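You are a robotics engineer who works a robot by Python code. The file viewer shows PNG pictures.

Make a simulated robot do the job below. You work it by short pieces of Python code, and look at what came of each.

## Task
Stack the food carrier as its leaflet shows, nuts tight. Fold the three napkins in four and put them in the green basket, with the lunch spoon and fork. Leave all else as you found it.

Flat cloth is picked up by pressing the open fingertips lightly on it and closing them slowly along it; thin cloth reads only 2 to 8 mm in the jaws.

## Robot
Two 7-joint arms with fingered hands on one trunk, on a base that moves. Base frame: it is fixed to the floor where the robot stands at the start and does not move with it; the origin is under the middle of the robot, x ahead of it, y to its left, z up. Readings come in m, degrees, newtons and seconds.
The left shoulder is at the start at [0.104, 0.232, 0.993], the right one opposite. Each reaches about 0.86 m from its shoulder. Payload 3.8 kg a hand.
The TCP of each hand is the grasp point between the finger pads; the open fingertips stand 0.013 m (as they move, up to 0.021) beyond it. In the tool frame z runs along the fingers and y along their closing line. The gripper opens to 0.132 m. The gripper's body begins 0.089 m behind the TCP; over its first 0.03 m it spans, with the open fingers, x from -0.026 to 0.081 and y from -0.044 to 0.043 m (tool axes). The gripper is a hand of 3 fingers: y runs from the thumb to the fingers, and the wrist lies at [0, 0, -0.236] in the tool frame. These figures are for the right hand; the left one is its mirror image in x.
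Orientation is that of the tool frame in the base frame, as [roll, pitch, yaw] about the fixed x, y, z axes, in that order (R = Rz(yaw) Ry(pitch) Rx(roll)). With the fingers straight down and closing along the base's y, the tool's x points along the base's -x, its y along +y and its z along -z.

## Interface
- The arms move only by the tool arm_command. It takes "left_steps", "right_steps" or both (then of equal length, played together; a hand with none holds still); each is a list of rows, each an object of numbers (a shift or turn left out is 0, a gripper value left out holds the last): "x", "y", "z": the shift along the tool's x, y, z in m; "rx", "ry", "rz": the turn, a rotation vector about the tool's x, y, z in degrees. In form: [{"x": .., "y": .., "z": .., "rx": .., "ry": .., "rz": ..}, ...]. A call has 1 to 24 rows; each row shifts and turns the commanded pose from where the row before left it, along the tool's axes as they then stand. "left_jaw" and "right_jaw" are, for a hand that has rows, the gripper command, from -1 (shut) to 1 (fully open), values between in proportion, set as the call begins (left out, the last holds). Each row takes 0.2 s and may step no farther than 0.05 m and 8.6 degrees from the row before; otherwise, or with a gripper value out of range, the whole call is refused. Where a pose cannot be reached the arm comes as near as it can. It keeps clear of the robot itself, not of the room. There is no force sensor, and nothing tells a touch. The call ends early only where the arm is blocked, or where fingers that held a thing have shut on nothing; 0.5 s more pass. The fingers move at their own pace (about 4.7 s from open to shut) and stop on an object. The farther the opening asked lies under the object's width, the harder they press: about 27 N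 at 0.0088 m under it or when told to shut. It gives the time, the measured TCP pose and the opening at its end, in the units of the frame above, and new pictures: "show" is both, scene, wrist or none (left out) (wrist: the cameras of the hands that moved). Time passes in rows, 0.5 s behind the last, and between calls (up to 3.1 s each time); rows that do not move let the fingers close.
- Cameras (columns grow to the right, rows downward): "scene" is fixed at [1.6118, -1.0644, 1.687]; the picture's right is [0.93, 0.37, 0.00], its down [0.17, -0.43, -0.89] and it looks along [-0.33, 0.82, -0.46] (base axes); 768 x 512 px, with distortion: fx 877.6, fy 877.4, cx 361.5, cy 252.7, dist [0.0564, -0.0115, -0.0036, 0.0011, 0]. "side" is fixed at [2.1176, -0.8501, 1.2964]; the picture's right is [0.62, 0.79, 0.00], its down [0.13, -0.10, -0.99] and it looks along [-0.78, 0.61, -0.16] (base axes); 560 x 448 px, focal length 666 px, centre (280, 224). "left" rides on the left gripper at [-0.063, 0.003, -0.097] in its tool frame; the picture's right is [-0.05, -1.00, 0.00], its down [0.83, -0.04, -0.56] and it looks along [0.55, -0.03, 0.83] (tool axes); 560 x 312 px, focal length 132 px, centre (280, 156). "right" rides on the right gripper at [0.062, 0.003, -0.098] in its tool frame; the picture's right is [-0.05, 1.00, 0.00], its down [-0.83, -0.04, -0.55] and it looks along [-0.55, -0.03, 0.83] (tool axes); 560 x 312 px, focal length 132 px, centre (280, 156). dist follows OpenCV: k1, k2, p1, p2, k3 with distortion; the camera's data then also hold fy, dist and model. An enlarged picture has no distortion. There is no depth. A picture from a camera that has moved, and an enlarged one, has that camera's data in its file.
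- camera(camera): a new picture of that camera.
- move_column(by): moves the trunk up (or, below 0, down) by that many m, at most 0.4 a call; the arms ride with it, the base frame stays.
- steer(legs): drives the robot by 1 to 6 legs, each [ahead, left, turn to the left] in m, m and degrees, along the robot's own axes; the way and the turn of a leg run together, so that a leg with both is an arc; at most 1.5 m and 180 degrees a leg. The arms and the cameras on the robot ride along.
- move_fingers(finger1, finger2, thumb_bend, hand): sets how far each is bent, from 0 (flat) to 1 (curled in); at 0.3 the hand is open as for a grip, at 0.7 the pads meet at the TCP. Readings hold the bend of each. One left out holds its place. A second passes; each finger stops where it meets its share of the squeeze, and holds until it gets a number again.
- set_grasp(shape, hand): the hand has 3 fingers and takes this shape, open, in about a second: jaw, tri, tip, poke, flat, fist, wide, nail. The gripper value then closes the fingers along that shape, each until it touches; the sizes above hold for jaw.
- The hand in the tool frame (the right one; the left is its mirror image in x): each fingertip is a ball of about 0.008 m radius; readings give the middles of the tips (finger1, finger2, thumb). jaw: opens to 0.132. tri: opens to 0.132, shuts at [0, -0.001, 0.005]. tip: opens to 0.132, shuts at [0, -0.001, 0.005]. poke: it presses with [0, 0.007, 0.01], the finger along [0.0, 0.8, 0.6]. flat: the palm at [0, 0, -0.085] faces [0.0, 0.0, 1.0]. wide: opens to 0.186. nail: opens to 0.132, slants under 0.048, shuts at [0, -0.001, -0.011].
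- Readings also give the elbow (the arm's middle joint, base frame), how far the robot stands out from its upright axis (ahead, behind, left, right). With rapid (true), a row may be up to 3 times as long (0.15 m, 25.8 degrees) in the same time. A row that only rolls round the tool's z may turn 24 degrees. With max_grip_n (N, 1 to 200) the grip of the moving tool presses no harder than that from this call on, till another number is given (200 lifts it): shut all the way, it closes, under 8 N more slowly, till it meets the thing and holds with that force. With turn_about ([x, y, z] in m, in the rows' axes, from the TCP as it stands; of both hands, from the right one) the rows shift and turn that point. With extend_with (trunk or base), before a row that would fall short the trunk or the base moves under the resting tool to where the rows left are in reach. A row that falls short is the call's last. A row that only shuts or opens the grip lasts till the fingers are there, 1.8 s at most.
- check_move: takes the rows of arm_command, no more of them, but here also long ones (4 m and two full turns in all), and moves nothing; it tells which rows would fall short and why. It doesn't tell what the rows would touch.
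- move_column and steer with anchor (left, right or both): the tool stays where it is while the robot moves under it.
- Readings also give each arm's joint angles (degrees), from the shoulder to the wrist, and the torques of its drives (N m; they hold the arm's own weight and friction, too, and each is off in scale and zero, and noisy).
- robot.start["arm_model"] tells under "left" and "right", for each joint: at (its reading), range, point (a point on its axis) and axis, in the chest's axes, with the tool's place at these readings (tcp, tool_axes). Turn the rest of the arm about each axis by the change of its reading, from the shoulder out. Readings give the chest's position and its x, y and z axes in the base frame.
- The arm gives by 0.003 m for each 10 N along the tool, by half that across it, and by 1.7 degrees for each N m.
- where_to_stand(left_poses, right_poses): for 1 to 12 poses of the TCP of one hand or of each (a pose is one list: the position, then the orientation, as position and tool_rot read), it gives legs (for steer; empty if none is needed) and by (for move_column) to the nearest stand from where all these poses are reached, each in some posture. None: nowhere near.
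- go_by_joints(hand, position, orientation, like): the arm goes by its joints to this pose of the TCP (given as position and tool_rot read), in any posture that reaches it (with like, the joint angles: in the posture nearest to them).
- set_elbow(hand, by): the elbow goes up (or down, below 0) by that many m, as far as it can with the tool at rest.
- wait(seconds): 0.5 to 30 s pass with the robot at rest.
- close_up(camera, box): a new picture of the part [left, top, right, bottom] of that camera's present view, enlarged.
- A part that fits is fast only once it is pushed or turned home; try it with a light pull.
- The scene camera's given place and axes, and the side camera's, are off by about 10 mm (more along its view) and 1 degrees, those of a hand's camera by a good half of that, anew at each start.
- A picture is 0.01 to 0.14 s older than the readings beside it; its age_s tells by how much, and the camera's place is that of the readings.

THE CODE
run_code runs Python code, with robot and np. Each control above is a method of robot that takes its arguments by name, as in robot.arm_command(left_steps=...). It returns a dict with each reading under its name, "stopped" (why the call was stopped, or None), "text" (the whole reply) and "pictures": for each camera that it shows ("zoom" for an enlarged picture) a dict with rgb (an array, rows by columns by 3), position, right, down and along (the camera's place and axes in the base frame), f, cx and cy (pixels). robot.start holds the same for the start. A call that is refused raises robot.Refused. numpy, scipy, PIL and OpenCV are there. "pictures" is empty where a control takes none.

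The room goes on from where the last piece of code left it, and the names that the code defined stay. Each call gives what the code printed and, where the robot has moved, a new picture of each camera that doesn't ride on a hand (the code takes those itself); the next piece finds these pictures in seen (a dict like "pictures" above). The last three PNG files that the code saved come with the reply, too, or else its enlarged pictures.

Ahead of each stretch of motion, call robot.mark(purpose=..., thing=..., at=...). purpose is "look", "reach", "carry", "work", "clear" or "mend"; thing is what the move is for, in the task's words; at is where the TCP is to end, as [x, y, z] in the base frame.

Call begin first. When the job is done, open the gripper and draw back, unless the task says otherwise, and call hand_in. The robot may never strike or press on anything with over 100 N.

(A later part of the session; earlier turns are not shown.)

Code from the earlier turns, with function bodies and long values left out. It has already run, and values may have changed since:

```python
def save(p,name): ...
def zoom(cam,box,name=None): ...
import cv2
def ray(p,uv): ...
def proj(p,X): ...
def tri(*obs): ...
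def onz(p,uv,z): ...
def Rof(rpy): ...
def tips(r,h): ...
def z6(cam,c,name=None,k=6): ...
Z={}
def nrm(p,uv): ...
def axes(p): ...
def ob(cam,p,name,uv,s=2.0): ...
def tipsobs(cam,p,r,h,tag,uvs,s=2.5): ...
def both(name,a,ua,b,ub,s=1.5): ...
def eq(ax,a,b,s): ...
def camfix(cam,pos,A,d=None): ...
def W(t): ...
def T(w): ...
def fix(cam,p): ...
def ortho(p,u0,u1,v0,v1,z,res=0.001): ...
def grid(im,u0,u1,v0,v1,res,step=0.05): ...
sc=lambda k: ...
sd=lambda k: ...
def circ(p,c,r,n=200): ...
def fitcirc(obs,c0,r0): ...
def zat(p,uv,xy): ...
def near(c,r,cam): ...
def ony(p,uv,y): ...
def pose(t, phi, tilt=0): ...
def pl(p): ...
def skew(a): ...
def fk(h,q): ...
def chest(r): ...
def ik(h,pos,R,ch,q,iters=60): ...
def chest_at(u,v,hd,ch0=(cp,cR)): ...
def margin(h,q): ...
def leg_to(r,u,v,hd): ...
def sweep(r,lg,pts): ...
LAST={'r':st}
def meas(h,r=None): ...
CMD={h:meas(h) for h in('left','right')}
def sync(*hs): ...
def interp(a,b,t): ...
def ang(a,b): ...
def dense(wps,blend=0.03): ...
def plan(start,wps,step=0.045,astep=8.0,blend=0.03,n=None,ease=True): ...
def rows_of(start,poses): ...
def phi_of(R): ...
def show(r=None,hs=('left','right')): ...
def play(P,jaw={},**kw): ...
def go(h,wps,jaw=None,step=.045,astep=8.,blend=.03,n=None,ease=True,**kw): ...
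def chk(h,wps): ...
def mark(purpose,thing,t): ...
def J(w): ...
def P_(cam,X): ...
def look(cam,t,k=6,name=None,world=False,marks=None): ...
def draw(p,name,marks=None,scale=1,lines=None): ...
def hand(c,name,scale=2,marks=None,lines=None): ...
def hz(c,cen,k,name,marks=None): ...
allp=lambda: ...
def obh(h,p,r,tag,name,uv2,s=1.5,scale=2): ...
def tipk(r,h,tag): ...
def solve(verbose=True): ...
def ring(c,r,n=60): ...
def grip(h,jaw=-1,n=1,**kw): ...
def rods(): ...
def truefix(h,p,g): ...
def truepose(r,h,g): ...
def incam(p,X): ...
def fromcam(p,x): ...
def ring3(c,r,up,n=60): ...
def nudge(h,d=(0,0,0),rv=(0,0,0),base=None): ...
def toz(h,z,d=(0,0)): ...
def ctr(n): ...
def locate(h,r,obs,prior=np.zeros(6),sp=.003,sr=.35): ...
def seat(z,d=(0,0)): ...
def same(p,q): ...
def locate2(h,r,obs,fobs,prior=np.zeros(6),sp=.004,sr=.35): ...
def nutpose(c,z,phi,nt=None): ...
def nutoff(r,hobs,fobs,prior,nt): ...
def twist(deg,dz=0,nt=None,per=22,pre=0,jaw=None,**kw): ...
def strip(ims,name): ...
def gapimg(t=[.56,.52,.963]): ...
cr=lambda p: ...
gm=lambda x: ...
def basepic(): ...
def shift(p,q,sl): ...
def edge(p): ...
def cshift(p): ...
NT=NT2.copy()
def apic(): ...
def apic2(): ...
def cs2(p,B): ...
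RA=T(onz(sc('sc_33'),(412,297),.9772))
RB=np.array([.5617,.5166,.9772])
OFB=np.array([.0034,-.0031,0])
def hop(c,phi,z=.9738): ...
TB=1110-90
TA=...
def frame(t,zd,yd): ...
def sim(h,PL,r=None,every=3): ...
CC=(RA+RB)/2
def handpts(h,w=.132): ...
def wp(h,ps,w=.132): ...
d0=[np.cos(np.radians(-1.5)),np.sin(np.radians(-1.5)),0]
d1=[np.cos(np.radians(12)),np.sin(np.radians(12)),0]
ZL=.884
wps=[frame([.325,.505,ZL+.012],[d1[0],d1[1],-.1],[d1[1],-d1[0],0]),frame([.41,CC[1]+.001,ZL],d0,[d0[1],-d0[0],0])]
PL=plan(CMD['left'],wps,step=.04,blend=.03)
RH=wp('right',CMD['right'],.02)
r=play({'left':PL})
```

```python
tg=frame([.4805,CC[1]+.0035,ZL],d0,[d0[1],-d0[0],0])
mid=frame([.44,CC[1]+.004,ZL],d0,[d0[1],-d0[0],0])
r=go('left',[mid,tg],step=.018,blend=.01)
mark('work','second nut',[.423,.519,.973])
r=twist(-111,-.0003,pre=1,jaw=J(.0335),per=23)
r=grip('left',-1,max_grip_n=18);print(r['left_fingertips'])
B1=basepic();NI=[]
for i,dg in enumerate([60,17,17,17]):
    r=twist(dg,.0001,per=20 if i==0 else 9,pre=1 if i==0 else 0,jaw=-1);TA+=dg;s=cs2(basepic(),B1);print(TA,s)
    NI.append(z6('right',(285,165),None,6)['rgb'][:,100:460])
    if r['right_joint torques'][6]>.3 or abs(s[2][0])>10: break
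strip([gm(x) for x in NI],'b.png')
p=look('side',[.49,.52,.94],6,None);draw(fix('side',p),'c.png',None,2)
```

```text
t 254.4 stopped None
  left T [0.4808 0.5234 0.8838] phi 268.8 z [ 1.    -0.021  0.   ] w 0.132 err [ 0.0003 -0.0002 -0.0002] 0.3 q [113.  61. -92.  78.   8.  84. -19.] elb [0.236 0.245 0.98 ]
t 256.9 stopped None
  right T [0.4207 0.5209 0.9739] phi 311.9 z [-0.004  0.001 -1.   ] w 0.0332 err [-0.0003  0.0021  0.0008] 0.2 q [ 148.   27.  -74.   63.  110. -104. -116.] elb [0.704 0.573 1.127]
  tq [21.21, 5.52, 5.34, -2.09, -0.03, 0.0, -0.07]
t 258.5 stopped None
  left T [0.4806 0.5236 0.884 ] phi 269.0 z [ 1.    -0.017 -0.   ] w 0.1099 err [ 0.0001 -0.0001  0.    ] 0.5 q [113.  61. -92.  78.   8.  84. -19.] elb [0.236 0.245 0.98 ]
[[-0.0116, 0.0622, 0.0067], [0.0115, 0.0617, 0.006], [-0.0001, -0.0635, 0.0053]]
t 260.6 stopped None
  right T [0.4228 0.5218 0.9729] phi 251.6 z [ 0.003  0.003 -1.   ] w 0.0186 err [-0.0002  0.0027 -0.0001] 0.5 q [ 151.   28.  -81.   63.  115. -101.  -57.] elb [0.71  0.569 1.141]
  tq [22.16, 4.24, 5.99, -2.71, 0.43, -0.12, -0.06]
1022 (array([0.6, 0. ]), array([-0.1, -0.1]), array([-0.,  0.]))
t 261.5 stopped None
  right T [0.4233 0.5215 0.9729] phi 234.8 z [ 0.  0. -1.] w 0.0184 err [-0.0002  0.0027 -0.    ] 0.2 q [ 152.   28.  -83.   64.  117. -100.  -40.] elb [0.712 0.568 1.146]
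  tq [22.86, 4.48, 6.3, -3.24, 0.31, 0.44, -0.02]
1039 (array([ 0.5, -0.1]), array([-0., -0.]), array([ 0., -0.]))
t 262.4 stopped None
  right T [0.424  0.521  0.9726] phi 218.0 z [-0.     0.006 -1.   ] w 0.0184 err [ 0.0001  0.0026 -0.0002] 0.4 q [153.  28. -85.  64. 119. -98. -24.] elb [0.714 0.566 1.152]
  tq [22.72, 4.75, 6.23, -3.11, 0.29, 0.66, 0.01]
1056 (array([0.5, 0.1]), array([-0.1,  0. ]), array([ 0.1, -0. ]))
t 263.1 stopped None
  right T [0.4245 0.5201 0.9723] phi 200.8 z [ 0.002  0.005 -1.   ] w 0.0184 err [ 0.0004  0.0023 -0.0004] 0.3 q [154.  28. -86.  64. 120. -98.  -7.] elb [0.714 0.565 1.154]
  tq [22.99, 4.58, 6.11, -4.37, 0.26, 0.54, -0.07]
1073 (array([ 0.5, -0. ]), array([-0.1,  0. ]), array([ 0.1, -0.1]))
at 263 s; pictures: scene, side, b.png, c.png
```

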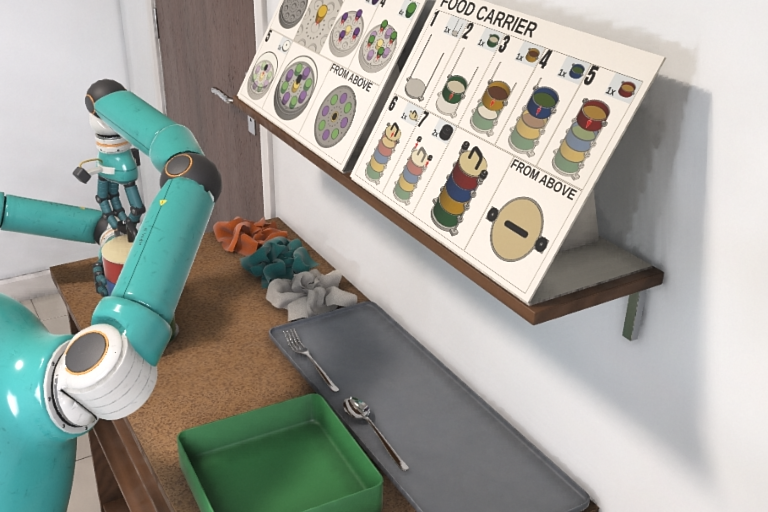

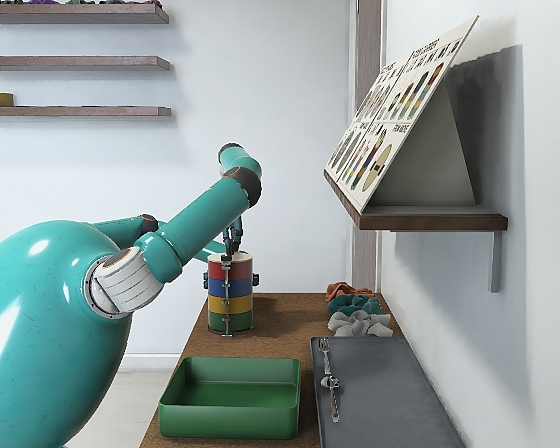

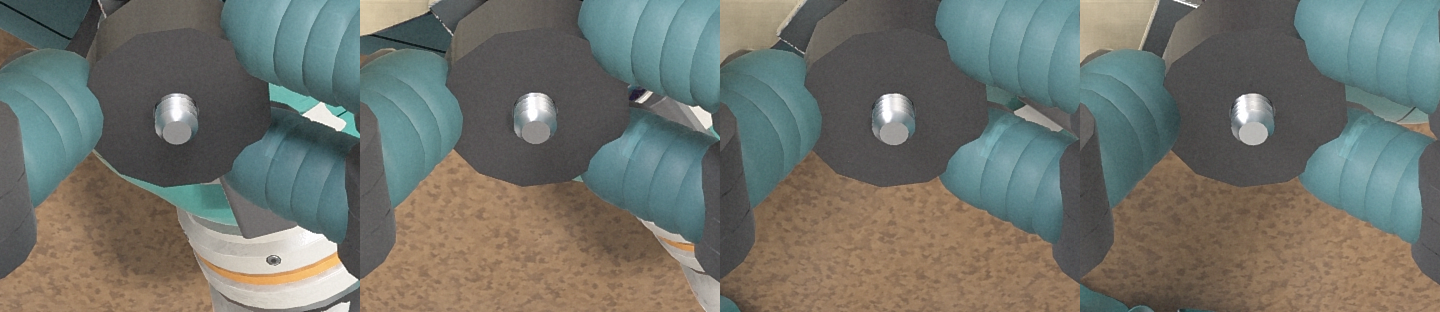

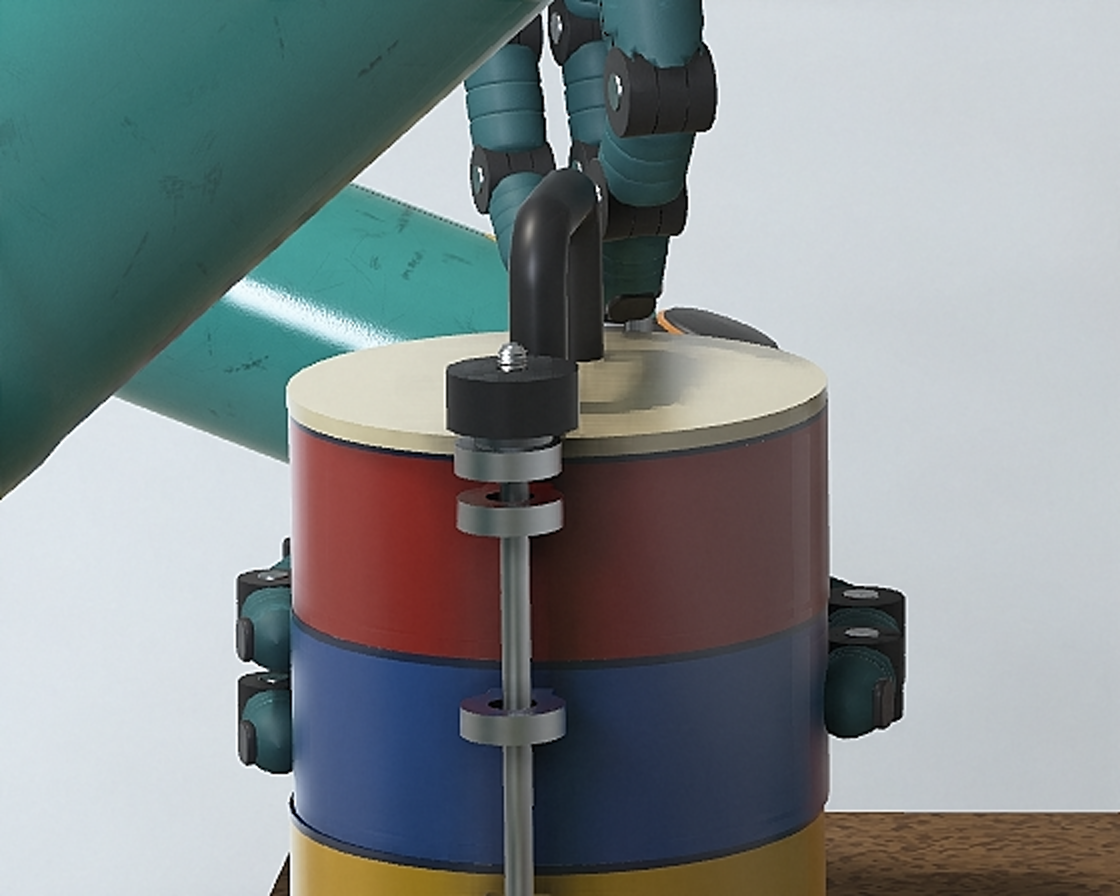

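```python
r=twist(-111,-.0003,pre=1,jaw=J(.0335),per=23);NI=[]
for i in range(7):
    r=twist(15.8,.00005,per=8,pre=1 if i==0 else 0,jaw=-1);TA+=15.8;s=cs2(basepic(),B1);print(TA,s)
    NI.append(z6('right',(285,165),None,6)['rgb'][:,100:460])
    if r['right_joint torques'][6]>.25 or abs(s[2][0])>10: break
strip([gm(x) for x in NI[-4:]],'b.png')
p=look('side',[.49,.52,.94],6,None);draw(fix('side',p),'c.png',None,2)
```

```text
t 265.7 stopped None
  right T [0.4205 0.5207 0.974 ] phi 312.1 z [-0.001  0.004 -1.   ] w 0.0335 err [-0.0005  0.0019  0.001 ] 0.2 q [ 148.   27.  -75.   63.  110. -104. -116.] elb [0.703 0.573 1.128]
  tq [20.05, 4.62, 5.72, -2.71, -0.01, 0.1, -0.08]
t 267.5 stopped None
  right T [0.4206 0.521  0.973 ] phi 295.8 z [ 0.003  0.002 -1.   ] w 0.0197 err [-0.0008  0.0019  0.    ] 0.4 q [ 148.   27.  -75.   63.  111. -104. -100.] elb [0.703 0.573 1.129]
  tq [20.85, 5.76, 4.39, -3.16, -0.21, -0.26, -0.04]
1088.8 (array([ 0.1, -0.1]), array([-0.1, -0. ]), array([ 0.1, -0. ]))
t 268.6 stopped None
  right T [0.4213 0.5213 0.973 ] phi 280.4 z [ 0.001  0.002 -1.   ] w 0.0197 err [-0.0007  0.0021  0.0001] 0.1 q [ 149.   27.  -78.   63.  112. -103.  -85.] elb [0.706 0.571 1.134]
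  tq [22.09, 5.72, 5.64, -3.13, -0.13, 0.03, -0.01]
1104.6 (array([ 0.1, -0.1]), array([-0.2,  0. ]), array([-0.1,  0.1]))
t 269.4 stopped None
  right T [0.4234 0.5209 0.9729] phi 264.9 z [ 0.     0.005 -1.   ] w 0.0189 err [0.0009 0.0017 0.    ] 0.4 q [ 150.   28.  -80.   64.  114. -102.  -70.] elb [0.709 0.571 1.138]
  tq [22.58, 6.17, 6.1, -3.94, -0.15, 0.56, 0.11]
1120.3999999999999 (array([ 0.1, -0. ]), array([-0.2,  0.1]), array([ 0. , -0.1]))
t 270.1 stopped None
  right T [0.4244 0.5216 0.9731] phi 249.4 z [ 0.002  0.005 -1.   ] w 0.0189 err [0.0013 0.0025 0.0003] 0.7 q [ 151.   28.  -80.   64.  115. -101.  -54.] elb [0.711 0.571 1.14 ]
  tq [23.79, 4.71, 6.45, -4.74, -0.07, 0.86, 0.37]
1136.1999999999998 (array([-1.9, -0.2]), array([-9.1, -1.2]), array([-11.2,  -0.9]))
at 270 s; pictures: scene, side, b.png, c.png
```

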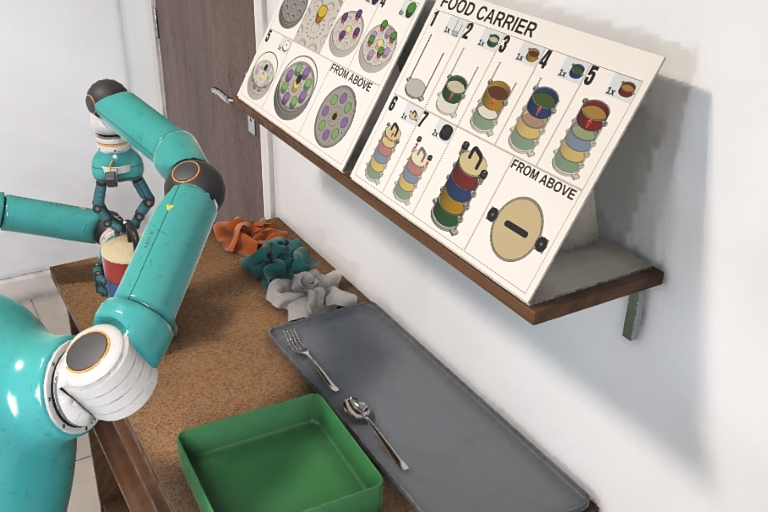

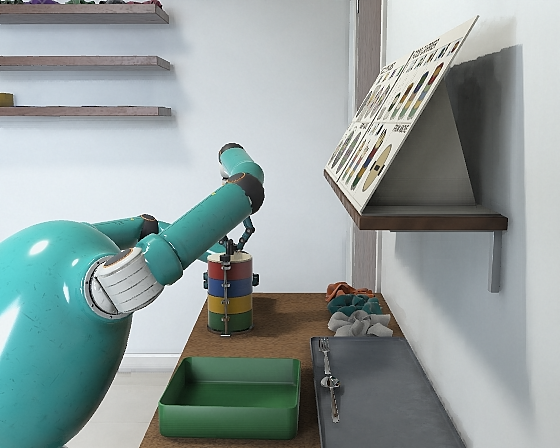

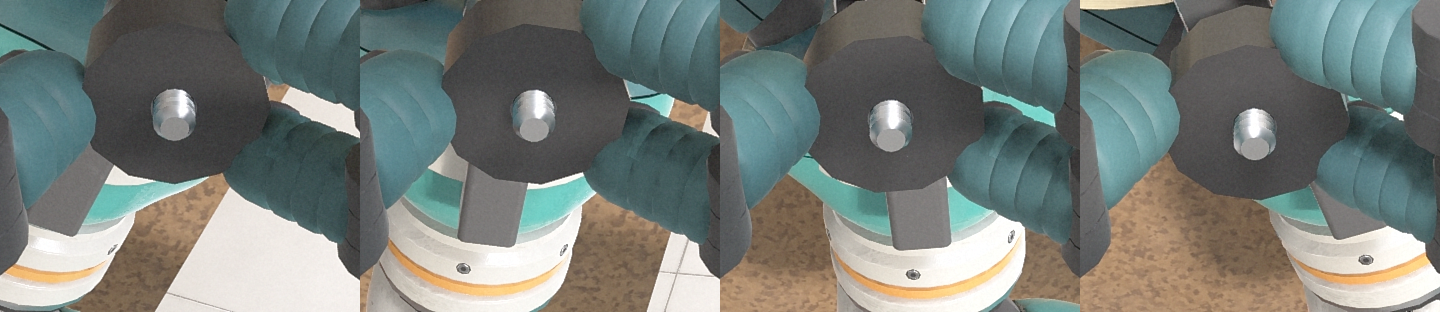

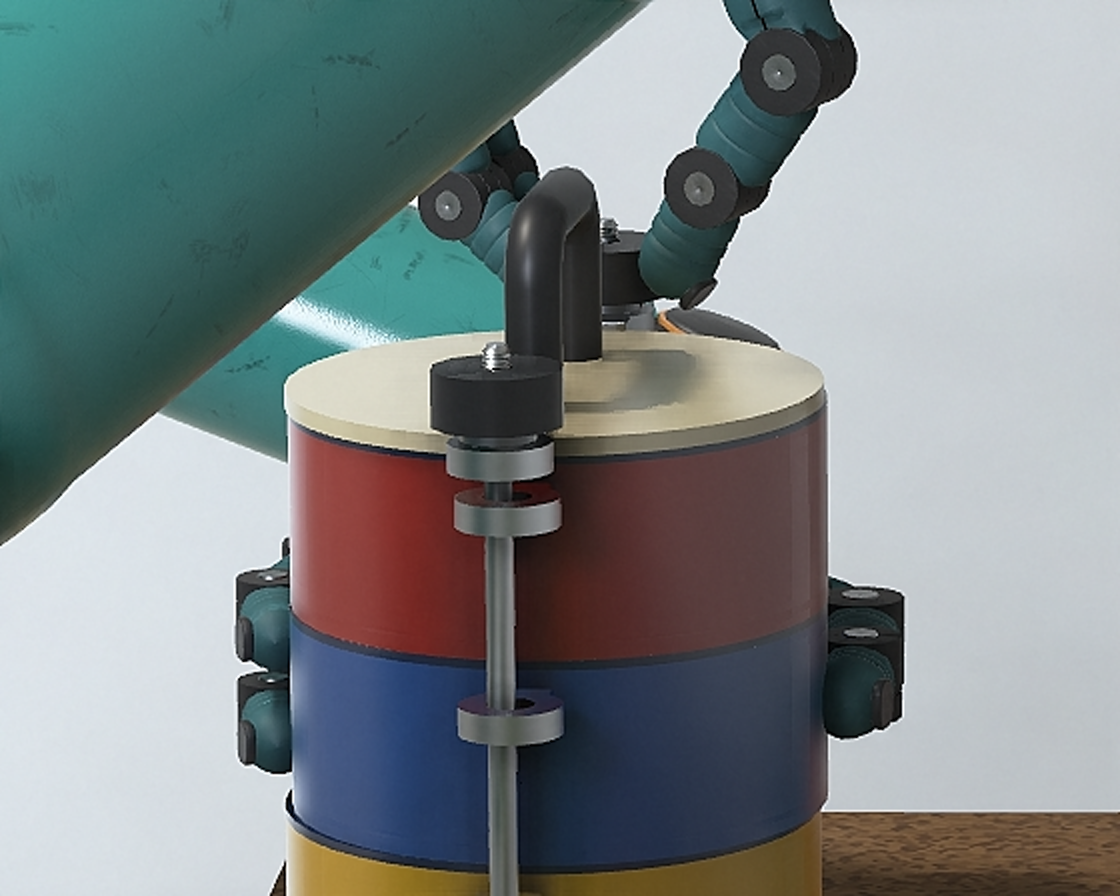

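```python
r=twist(8,0,per=4);TA+=8;print(cs2(basepic(),B1))
NI.append(z6('right',(285,165),None,6)['rgb'][:,100:460]);strip([gm(x) for x in NI[-3:]],'b.png')
Z['sd_36']=look('side',[.56,.52,.975],12,None);draw(sd('sd_36'),'c.png',[W(RB)],2)
```

```text
t 270.9 stopped None
  right T [0.4244 0.5204 0.9729] phi 240.9 z [ 0.006  0.001 -1.   ] w 0.0175 err [0.0011 0.0015 0.0001] 0.4 q [ 152.   28.  -83.   64.  117. -100.  -46.] elb [0.711 0.568 1.145]
  tq [23.81, 5.1, 6.97, -4.99, -0.32, 1.03, -0.01]
(array([-0.7, -0.2]), array([-9.5, -2.6]), array([-11.5,  -3.2]))
at 271 s; pictures: scene, side, b.png, c.png
```

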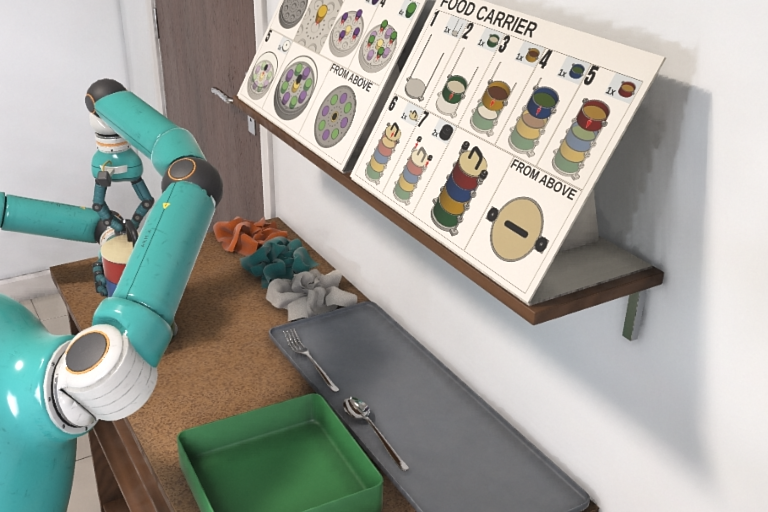

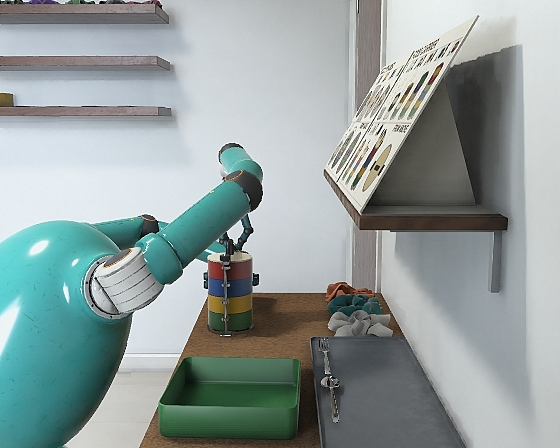

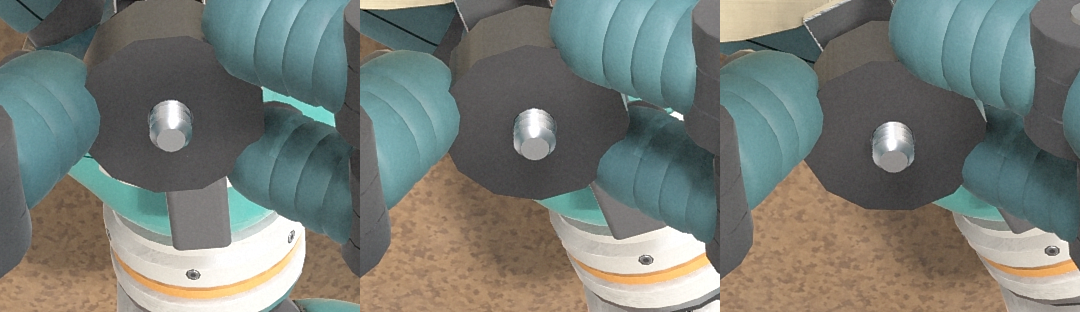

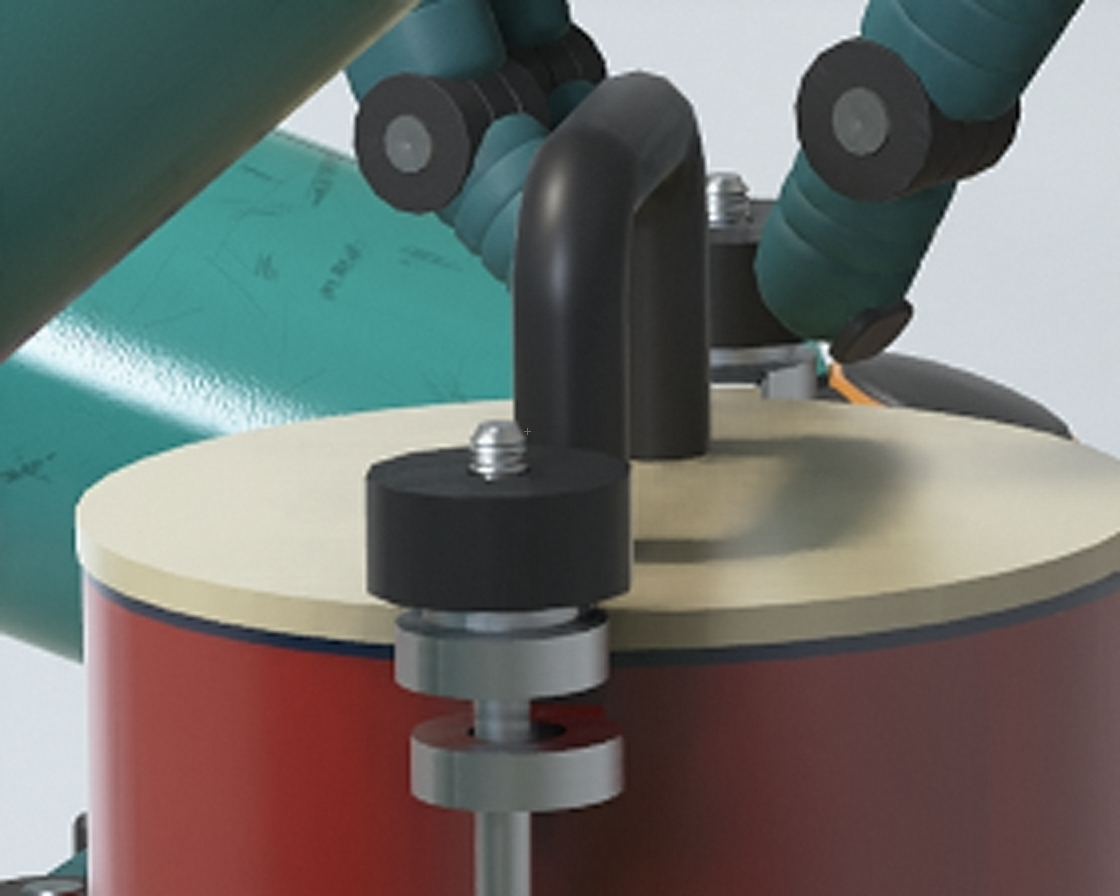

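```python
def big(x): 
    y=x[10:230,60:290].astype(float);y=np.clip(y/y[90:130,45:70].mean()*100,0,255).astype(np.uint8);return cv2.resize(y,None,fx=2.1,fy=2.1,interpolation=cv2.INTER_CUBIC)
strip([big(x) for x in NI[0:3]],'a.png');strip([big(x) for x in NI[2:5]],'b.png')
r=LAST['r'];print(r['right_fingertips'],r['right_bend'])
p=hz('left',(283,205),6,'c.png')
```

```text
[[0.0118, 0.0101, 0.0041], [-0.0116, 0.0197, 0.0046], [-0.0004, -0.0168, 0.0027]] [0.69, 0.64, 0.64]
at 271 s; pictures: a.png, b.png, c.png
```

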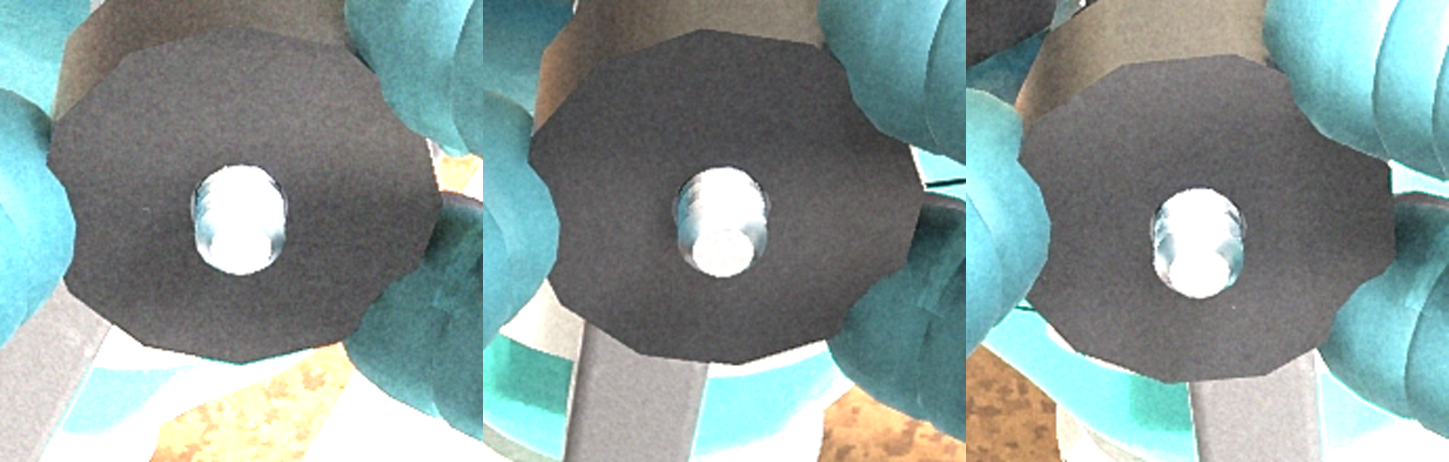

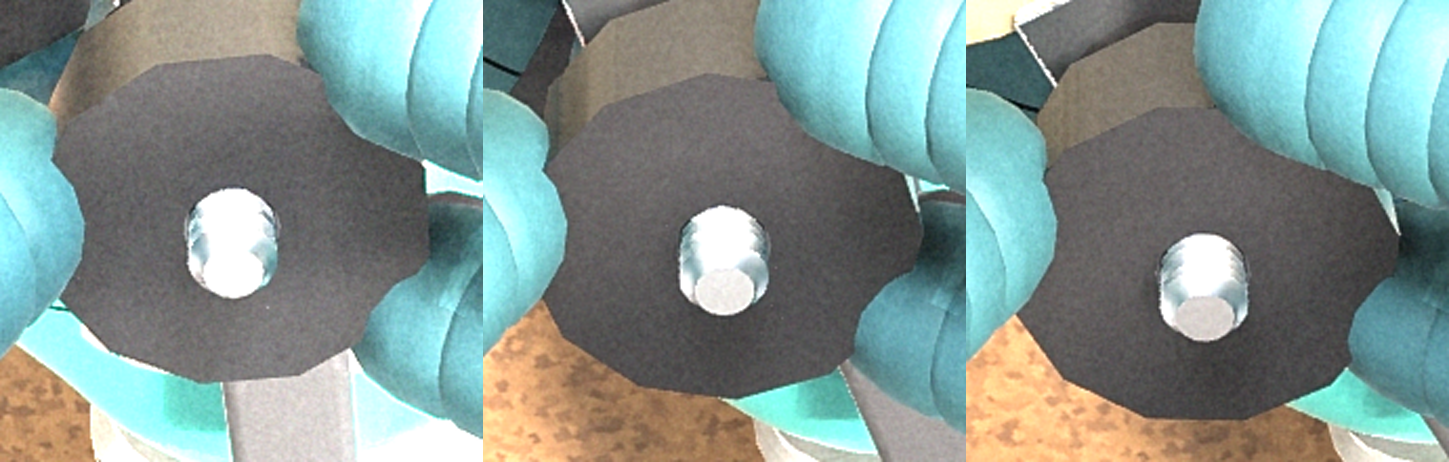

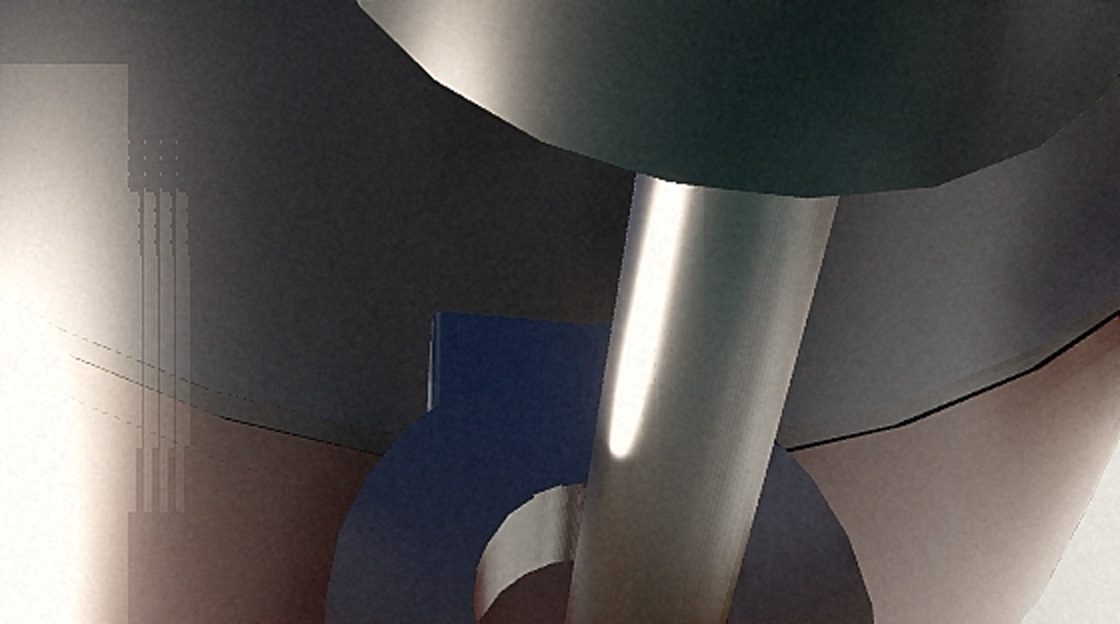

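```python
RB=np.array([.5617,.514,.9772])
mark('work','first nut',[.565,.511,.973])
wps=[toz('right',1.024),nutpose(RB+OFB,1.024,322),nutpose(RB+OFB,.992,322)]
r=play({'right':[CMD['right']]+plan(CMD['right'],wps,step=.04,astep=8.4,blend=.014)},{'right':J(.0345)});r37=r
Z['n22']=hz('right',(285,140),5,'a.png')
Z['sd_37']=look('side',[.56,.52,.93],6,None);draw(sd('sd_37'),'c.png',[W(RB)],2)
```

```text
t 274.9 stopped None
  right T [0.5631 0.5134 0.9933] phi 321.9 z [ 0.002 -0.004 -1.   ] w 0.034 err [-0.0005  0.0012  0.0013] 0.2 q [ 147.   51.  -69.   99.  120. -104. -111.] elb [0.82  0.638 1.143]
at 275 s; pictures: scene, side, a.png, c.png
```

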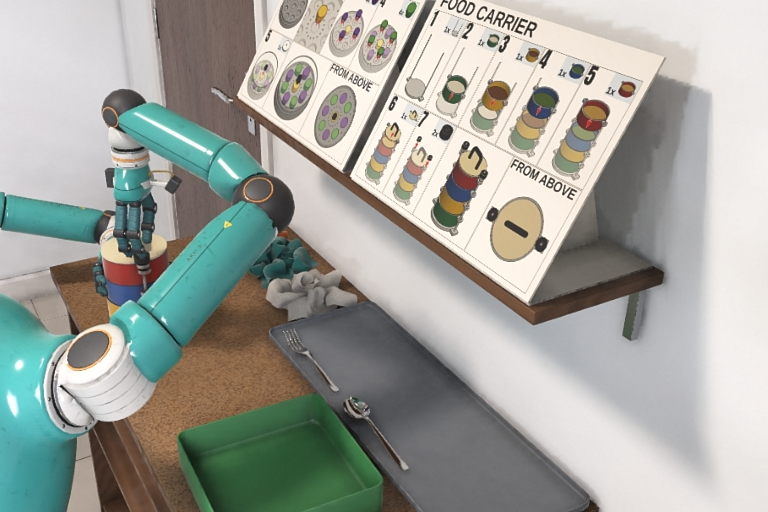

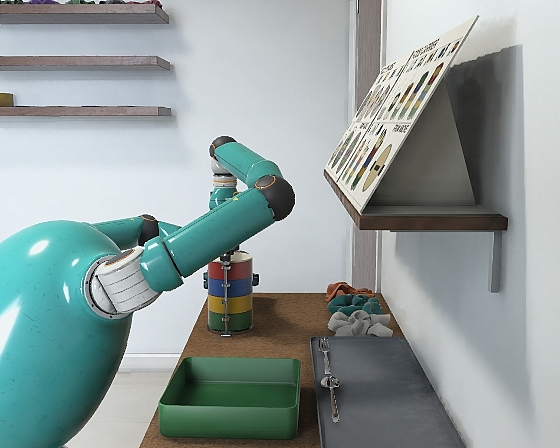

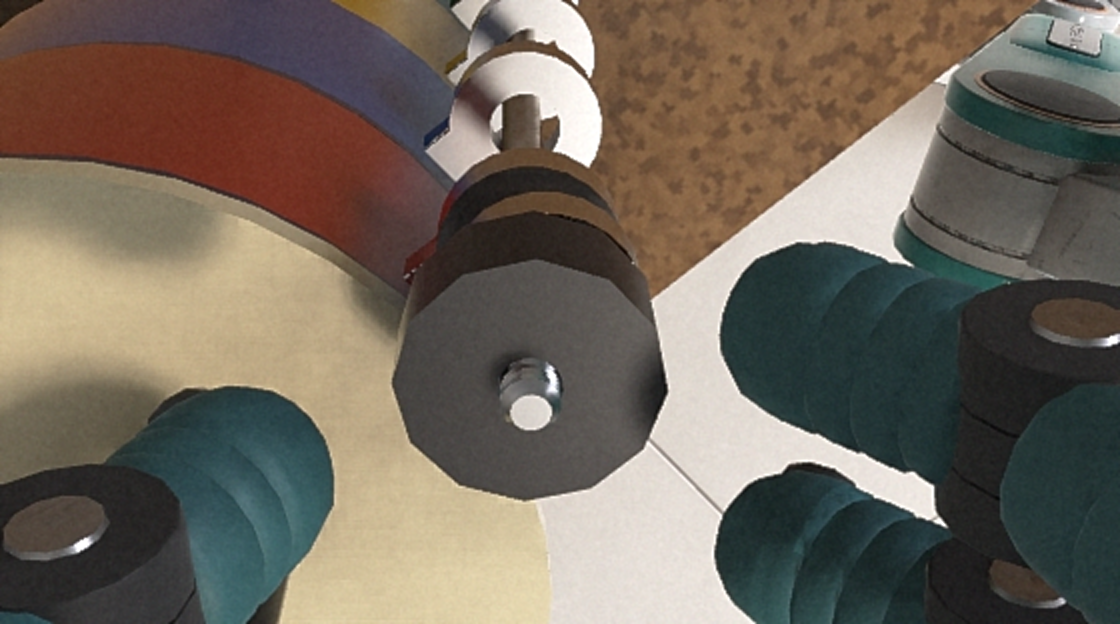

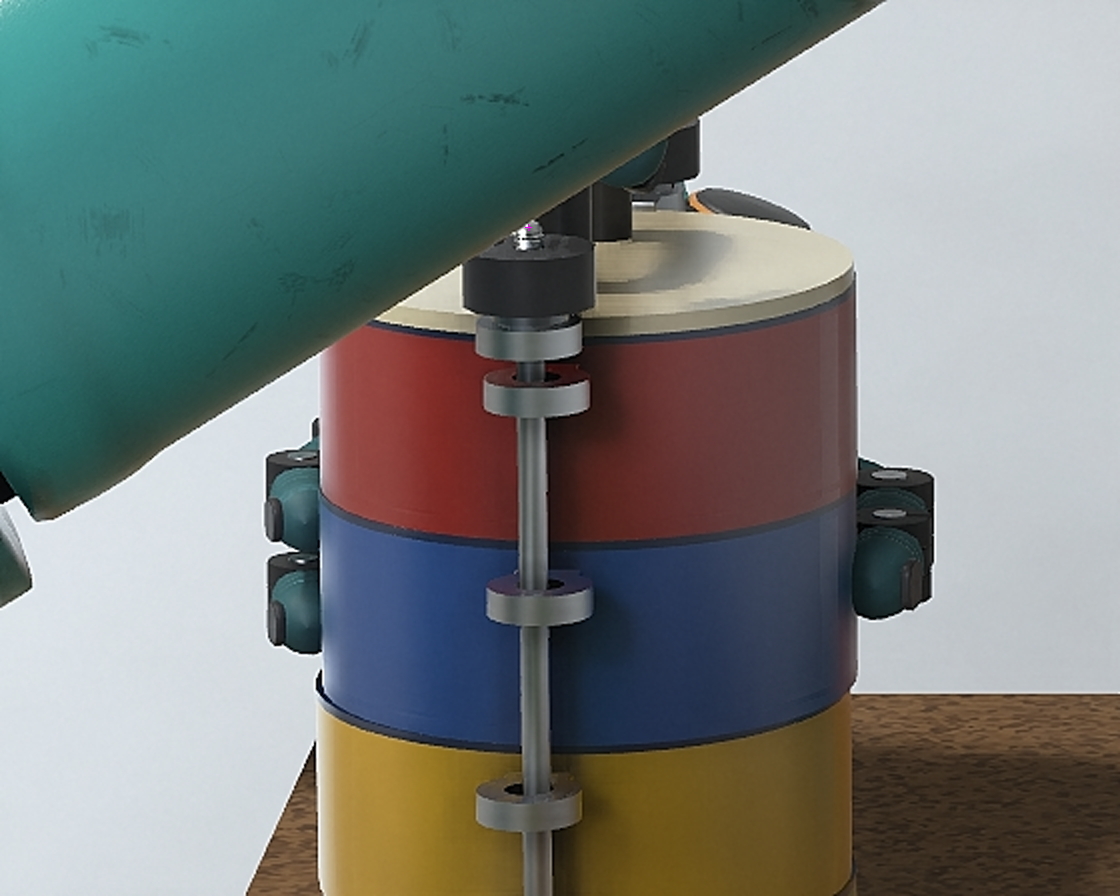

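```python
pc=fix('right',Z['n22']);p_,R_=meas('right',r37);o,d=ray(pc,(531/2,388/2));o=R_.T@(o-p_);d=R_.T@d;X=o+d*((.9933-.9724)-o[2])/d[2];print(X)
mv=T(R_@np.array([X[0]-NT[0],X[1]-NT[1],0]));print(mv)
r=go('right',[nudge('right',(mv[0],mv[1],-.008)),nudge('right',(mv[0],mv[1],.9716-CMD['right'][0][2]))],step=.008,blend=0)
B1=basepic();NI=[]
for i in range(7):
    r=twist(14,0,per=7,pre=1 if i==0 else 0,jaw=-1);TB+=14;s=cs2(basepic(),B1);print(TB,s,r['right_fingertips'])
    NI.append(z6('right',(285,165),None,6)['rgb'][:,100:460])
    ft=r['right_fingertips']
    if r['right_joint torques'][6]>.25 or abs(s[2][0])>10 or abs(ft[0][1]-ft[1][1])>.005: break
strip([big(x) for x in NI[-3:]],'b.png')
```

```text
[-0.0013  0.0004  0.0209]
[-0.002   0.0001 -0.    ]
t 276.0 stopped None
  right T [0.5609 0.5136 0.9733] phi 321.7 z [ 0.002 -0.004 -1.   ] w 0.034 err [-0.0007  0.0013  0.0017] 0.4 q [ 145.   51.  -70.  101.  118. -102. -110.] elb [0.819 0.643 1.133]
t 277.8 stopped None
  right T [0.5616 0.5137 0.9727] phi 308.0 z [ 0.001 -0.001 -1.   ] w 0.0186 err [-0.0004  0.0011  0.0011] 0.1 q [ 147.   51.  -72.  101.  119. -100.  -97.] elb [0.823 0.641 1.141]
  tq [18.85, 3.77, 6.14, -4.13, -0.08, 0.22, -0.01]
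1034 (array([-0., -0.]), array([-0.,  0.]), array([-0.1, -0.1])) [[0.0123, 0.0163, 0.0046], [-0.012, 0.0168, 0.0052], [0.0007, -0.0157, 0.0037]]
t 278.6 stopped None
  right T [0.5621 0.5139 0.9727] phi 294.0 z [-0.003 -0.001 -1.   ] w 0.0186 err [-0.0003  0.001   0.0011] 0.2 q [148.  52. -74. 102. 120. -99. -84.] elb [0.827 0.64  1.145]
  tq [18.89, 3.49, 7.07, -3.84, -0.35, 0.18, -0.11]
1048 (array([0.1, 0. ]), array([-0.3,  0.1]), array([ 0.1, -0.1])) [[0.0123, 0.0163, 0.0046], [-0.012, 0.0168, 0.0052], [0.0007, -0.0157, 0.0037]]
t 279.3 stopped None
  right T [0.5626 0.5139 0.9726] phi 279.7 z [-0.001 -0.002 -1.   ] w 0.0186 err [-0.0003  0.001   0.001 ] 0.3 q [150.  52. -76. 102. 121. -98. -70.] elb [0.831 0.636 1.153]
  tq [18.91, 2.66, 6.43, -4.62, -0.27, 0.1, -0.05]
1062 (array([0.2, 0.1]), array([-0.1, -0. ]), array([ 0.2, -0.1])) [[0.0123, 0.0163, 0.0046], [-0.012, 0.0168, 0.0052], [0.0007, -0.0157, 0.0037]]
t 280.0 stopped None
  right T [0.563  0.5137 0.9725] phi 265.7 z [ 0.004  0.001 -1.   ] w 0.0186 err [-0.0004  0.0008  0.0009] 0.4 q [151.  52. -78. 102. 122. -97. -57.] elb [0.832 0.633 1.157]
  tq [18.76, 3.59, 6.15, -4.42, -0.21, 0.16, 0.0]
1076 (array([0.2, 0.1]), array([ 0. , -0.2]), array([ 0.3, -0.2])) [[0.0123, 0.0163, 0.0046], [-0.012, 0.0168, 0.0052], [0.0007, -0.0157, 0.0037]]
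t 280.8 stopped None
  right T [0.5637 0.5144 0.9725] phi 251.8 z [-0.003  0.003 -1.   ] w 0.0186 err [-0.0002  0.0016  0.0009] 0.3 q [153.  53. -81. 102. 123. -95. -44.] elb [0.837 0.631 1.165]
  tq [17.51, 2.06, 6.97, -4.98, -0.03, 0.04, -0.04]
1090 (array([ 1.7, -0.1]), array([2.9, 0.2]), array([3.3, 0.2])) [[0.0123, 0.0163, 0.0046], [-0.012, 0.0168, 0.0052], [0.0007, -0.0157, 0.0037]]
t 281.6 stopped None
  right T [0.5641 0.5142 0.9724] phi 238.0 z [-0.001 -0.001 -1.   ] w 0.0186 err [-0.0002  0.0017  0.0008] 0.1 q [155.  54. -84. 102. 124. -94. -31.] elb [0.84  0.626 1.172]
  tq [18.42, 3.25, 6.56, -4.75, -0.17, 0.17, -0.02]
1104 (array([ 2.2, -0.2]), array([ 3.8, -0. ]), array([ 4.1, -0. ])) [[0.0123, 0.0163, 0.0046], [-0.012, 0.0168, 0.0052], [0.0007, -0.0157, 0.0037]]
t 282.3 stopped None
  right T [0.5645 0.5138 0.9721] phi 223.7 z [-0.001 -0.001 -1.   ] w 0.0186 err [-0.0002  0.0015  0.0005] 0.3 q [154.  53. -82. 102. 124. -94. -16.] elb [0.839 0.628 1.17 ]
  tq [18.53, 2.96, 6.19, -4.65, -0.3, 0.14, 0.03]
1118 (array([ 2.3, -0.2]), array([3.9, 0.1]), array([4. , 0.1])) [[0.0123, 0.0163, 0.0046], [-0.012, 0.0168, 0.0052], [0.0007, -0.0157, 0.0037]]
at 282 s; pictures: scene, side, b.png
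```

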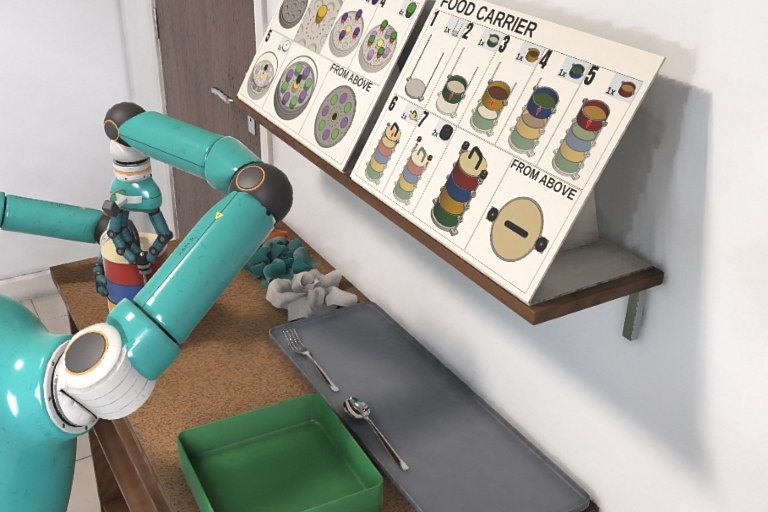

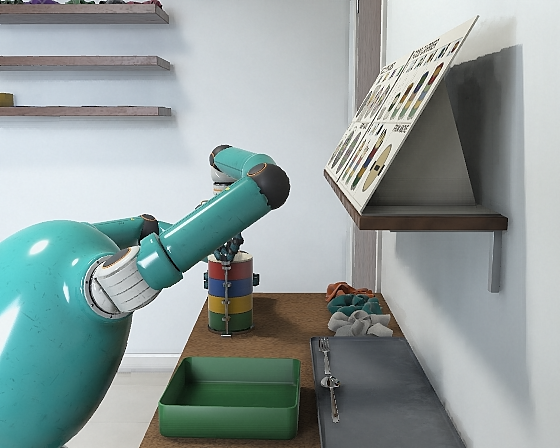

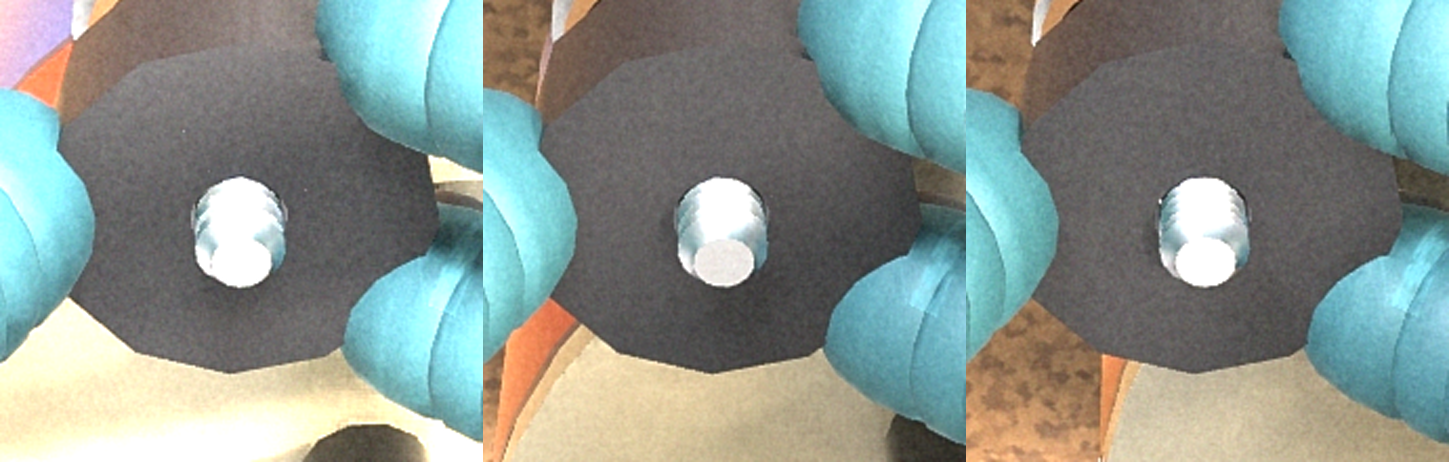

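```python
r=twist(-100,0,pre=1,jaw=J(.0335),per=23);NI=[]
for i in range(7):
    r=twist(14,0,per=7,pre=1 if i==0 else 0,jaw=-1);TB+=14;s=cs2(basepic(),B1);print(TB,s,r['right_fingertips'])
    NI.append(z6('right',(285,165),None,6)['rgb'][:,100:460])
    ft=r['right_fingertips']
    if r['right_joint torques'][6]>.25 or abs(s[2][0])>12 or abs(ft[0][1]-ft[1][1])>.005: break
strip([big(x) for x in NI[-3:]],'b.png')
p=look('side',[.49,.52,.93],6,None);draw(fix('side',p),'c.png',None,2)
```

```text
t 284.7 stopped None
  right T [0.5613 0.514  0.973 ] phi 324.0 z [-0.001 -0.001 -1.   ] w 0.0321 err [-0.0003  0.0018  0.0014] 0.1 q [ 142.   50.  -65.  101.  116. -105. -111.] elb [0.813 0.648 1.12 ]
  tq [17.81, 2.56, 6.07, -3.02, 0.03, 0.07, -0.06]
t 286.5 stopped None
  right T [0.561  0.5147 0.9721] phi 310.1 z [ 0. -0. -1.] w 0.0181 err [-0.0009  0.0021  0.0005] 0.1 q [ 144.   50.  -68.  101.  117. -103.  -98.] elb [0.818 0.646 1.128]
  tq [18.76, 3.16, 6.14, -2.86, 0.62, -0.2, -0.03]
1132 (array([ 2.4, -0.2]), array([3.7, 0.1]), array([ 4., -0.])) [[0.0123, 0.0165, 0.0042], [-0.0128, 0.0166, 0.0049], [0.0001, -0.0165, 0.0032]]
t 287.3 stopped None
  right T [0.5616 0.5149 0.972 ] phi 295.8 z [ 0.001  0.002 -1.   ] w 0.0181 err [-0.0008  0.002   0.0004] 0.2 q [ 145.   51.  -70.  101.  118. -102.  -84.] elb [0.821 0.644 1.132]
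  tq [19.14, 3.23, 6.32, -2.61, 0.66, -0.11, -0.04]
1146 (array([2.4, 0.1]), array([3.8, 0.1]), array([ 3.9, -0. ])) [[0.0123, 0.0165, 0.0042], [-0.0128, 0.0166, 0.0049], [-0.0006, -0.0158, 0.0041]]
t 288.1 stopped None
  right T [0.5623 0.5149 0.972 ] phi 281.8 z [ 0.001  0.002 -1.   ] w 0.0181 err [-0.0005  0.0019  0.0004] 0.2 q [ 147.   52.  -72.  102.  119. -101.  -71.] elb [0.824 0.641 1.14 ]
  tq [18.95, 3.19, 6.65, -2.71, 0.64, 0.0, -0.01]
1160 (array([ 2.3, -0.2]), array([3.9, 0.1]), array([ 3.9, -0. ])) [[0.0123, 0.0165, 0.0042], [-0.0128, 0.0166, 0.0049], [-0.0006, -0.0158, 0.0041]]
t 288.8 stopped None
  right T [0.5629 0.5149 0.9719] phi 267.9 z [ 0.002  0.002 -1.   ] w 0.0181 err [-0.0004  0.002   0.0003] 0.2 q [149.  52. -75. 102. 120. -99. -58.] elb [0.828 0.638 1.148]
  tq [18.77, 2.74, 6.52, -3.06, 0.7, -0.18, 0.03]
1174 (array([ 2.2, -0.2]), array([3.9, 0.2]), array([ 3.9, -0. ])) [[0.0123, 0.0165, 0.0042], [-0.0128, 0.0166, 0.0049], [-0.0006, -0.0158, 0.0041]]
t 289.5 stopped None
  right T [0.5633 0.515  0.9717] phi 253.9 z [ 0.002  0.001 -1.   ] w 0.0181 err [-0.0005  0.0021  0.0001] 0.2 q [150.  52. -76. 102. 121. -98. -44.] elb [0.831 0.636 1.152]
  tq [18.63, 3.29, 6.18, -2.57, 0.64, -0.26, -0.02]
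1188 (array([2.4, 0.1]), array([3.8, 0.2]), array([ 3.8, -0. ])) [[0.0123, 0.0165, 0.0042], [-0.0128, 0.0166, 0.0049], [-0.0006, -0.0158, 0.0041]]
t 290.7 stopped None
  right T [0.5637 0.5148 0.9718] phi 239.9 z [-0.001  0.002 -1.   ] w 0.0181 err [-0.0006  0.0022  0.0002] 0.2 q [152.  53. -79. 102. 122. -96. -31.] elb [0.834 0.632 1.16 ]
  tq [18.73, 3.75, 7.31, -5.02, -0.02, 0.11, -0.02]
1202 (array([ 2.3, -0.1]), array([3.8, 0.1]), array([ 4., -0.])) [[0.0116, 0.0163, 0.0048], [-0.0128, 0.0166, 0.0049], [-0.0006, -0.0158, 0.0041]]
t 291.5 stopped None
  right T [0.5643 0.5141 0.972 ] phi 225.8 z [ 0.002  0.003 -1.   ] w 0.0181 err [-0.0003  0.0018  0.0004] 0.3 q [154.  53. -82. 102. 124. -95. -18.] elb [0.837 0.628 1.168]
  tq [19.63, 3.38, 6.95, -5.87, -0.11, 0.1, -0.02]
1216 (array([2.2, 0.2]), array([3.9, 0.1]), array([ 4., -0.])) [[0.0116, 0.0163, 0.0048], [-0.0128, 0.0166, 0.0049], [-0.0006, -0.0158, 0.0041]]
at 291 s; pictures: scene, side, b.png, c.png
```

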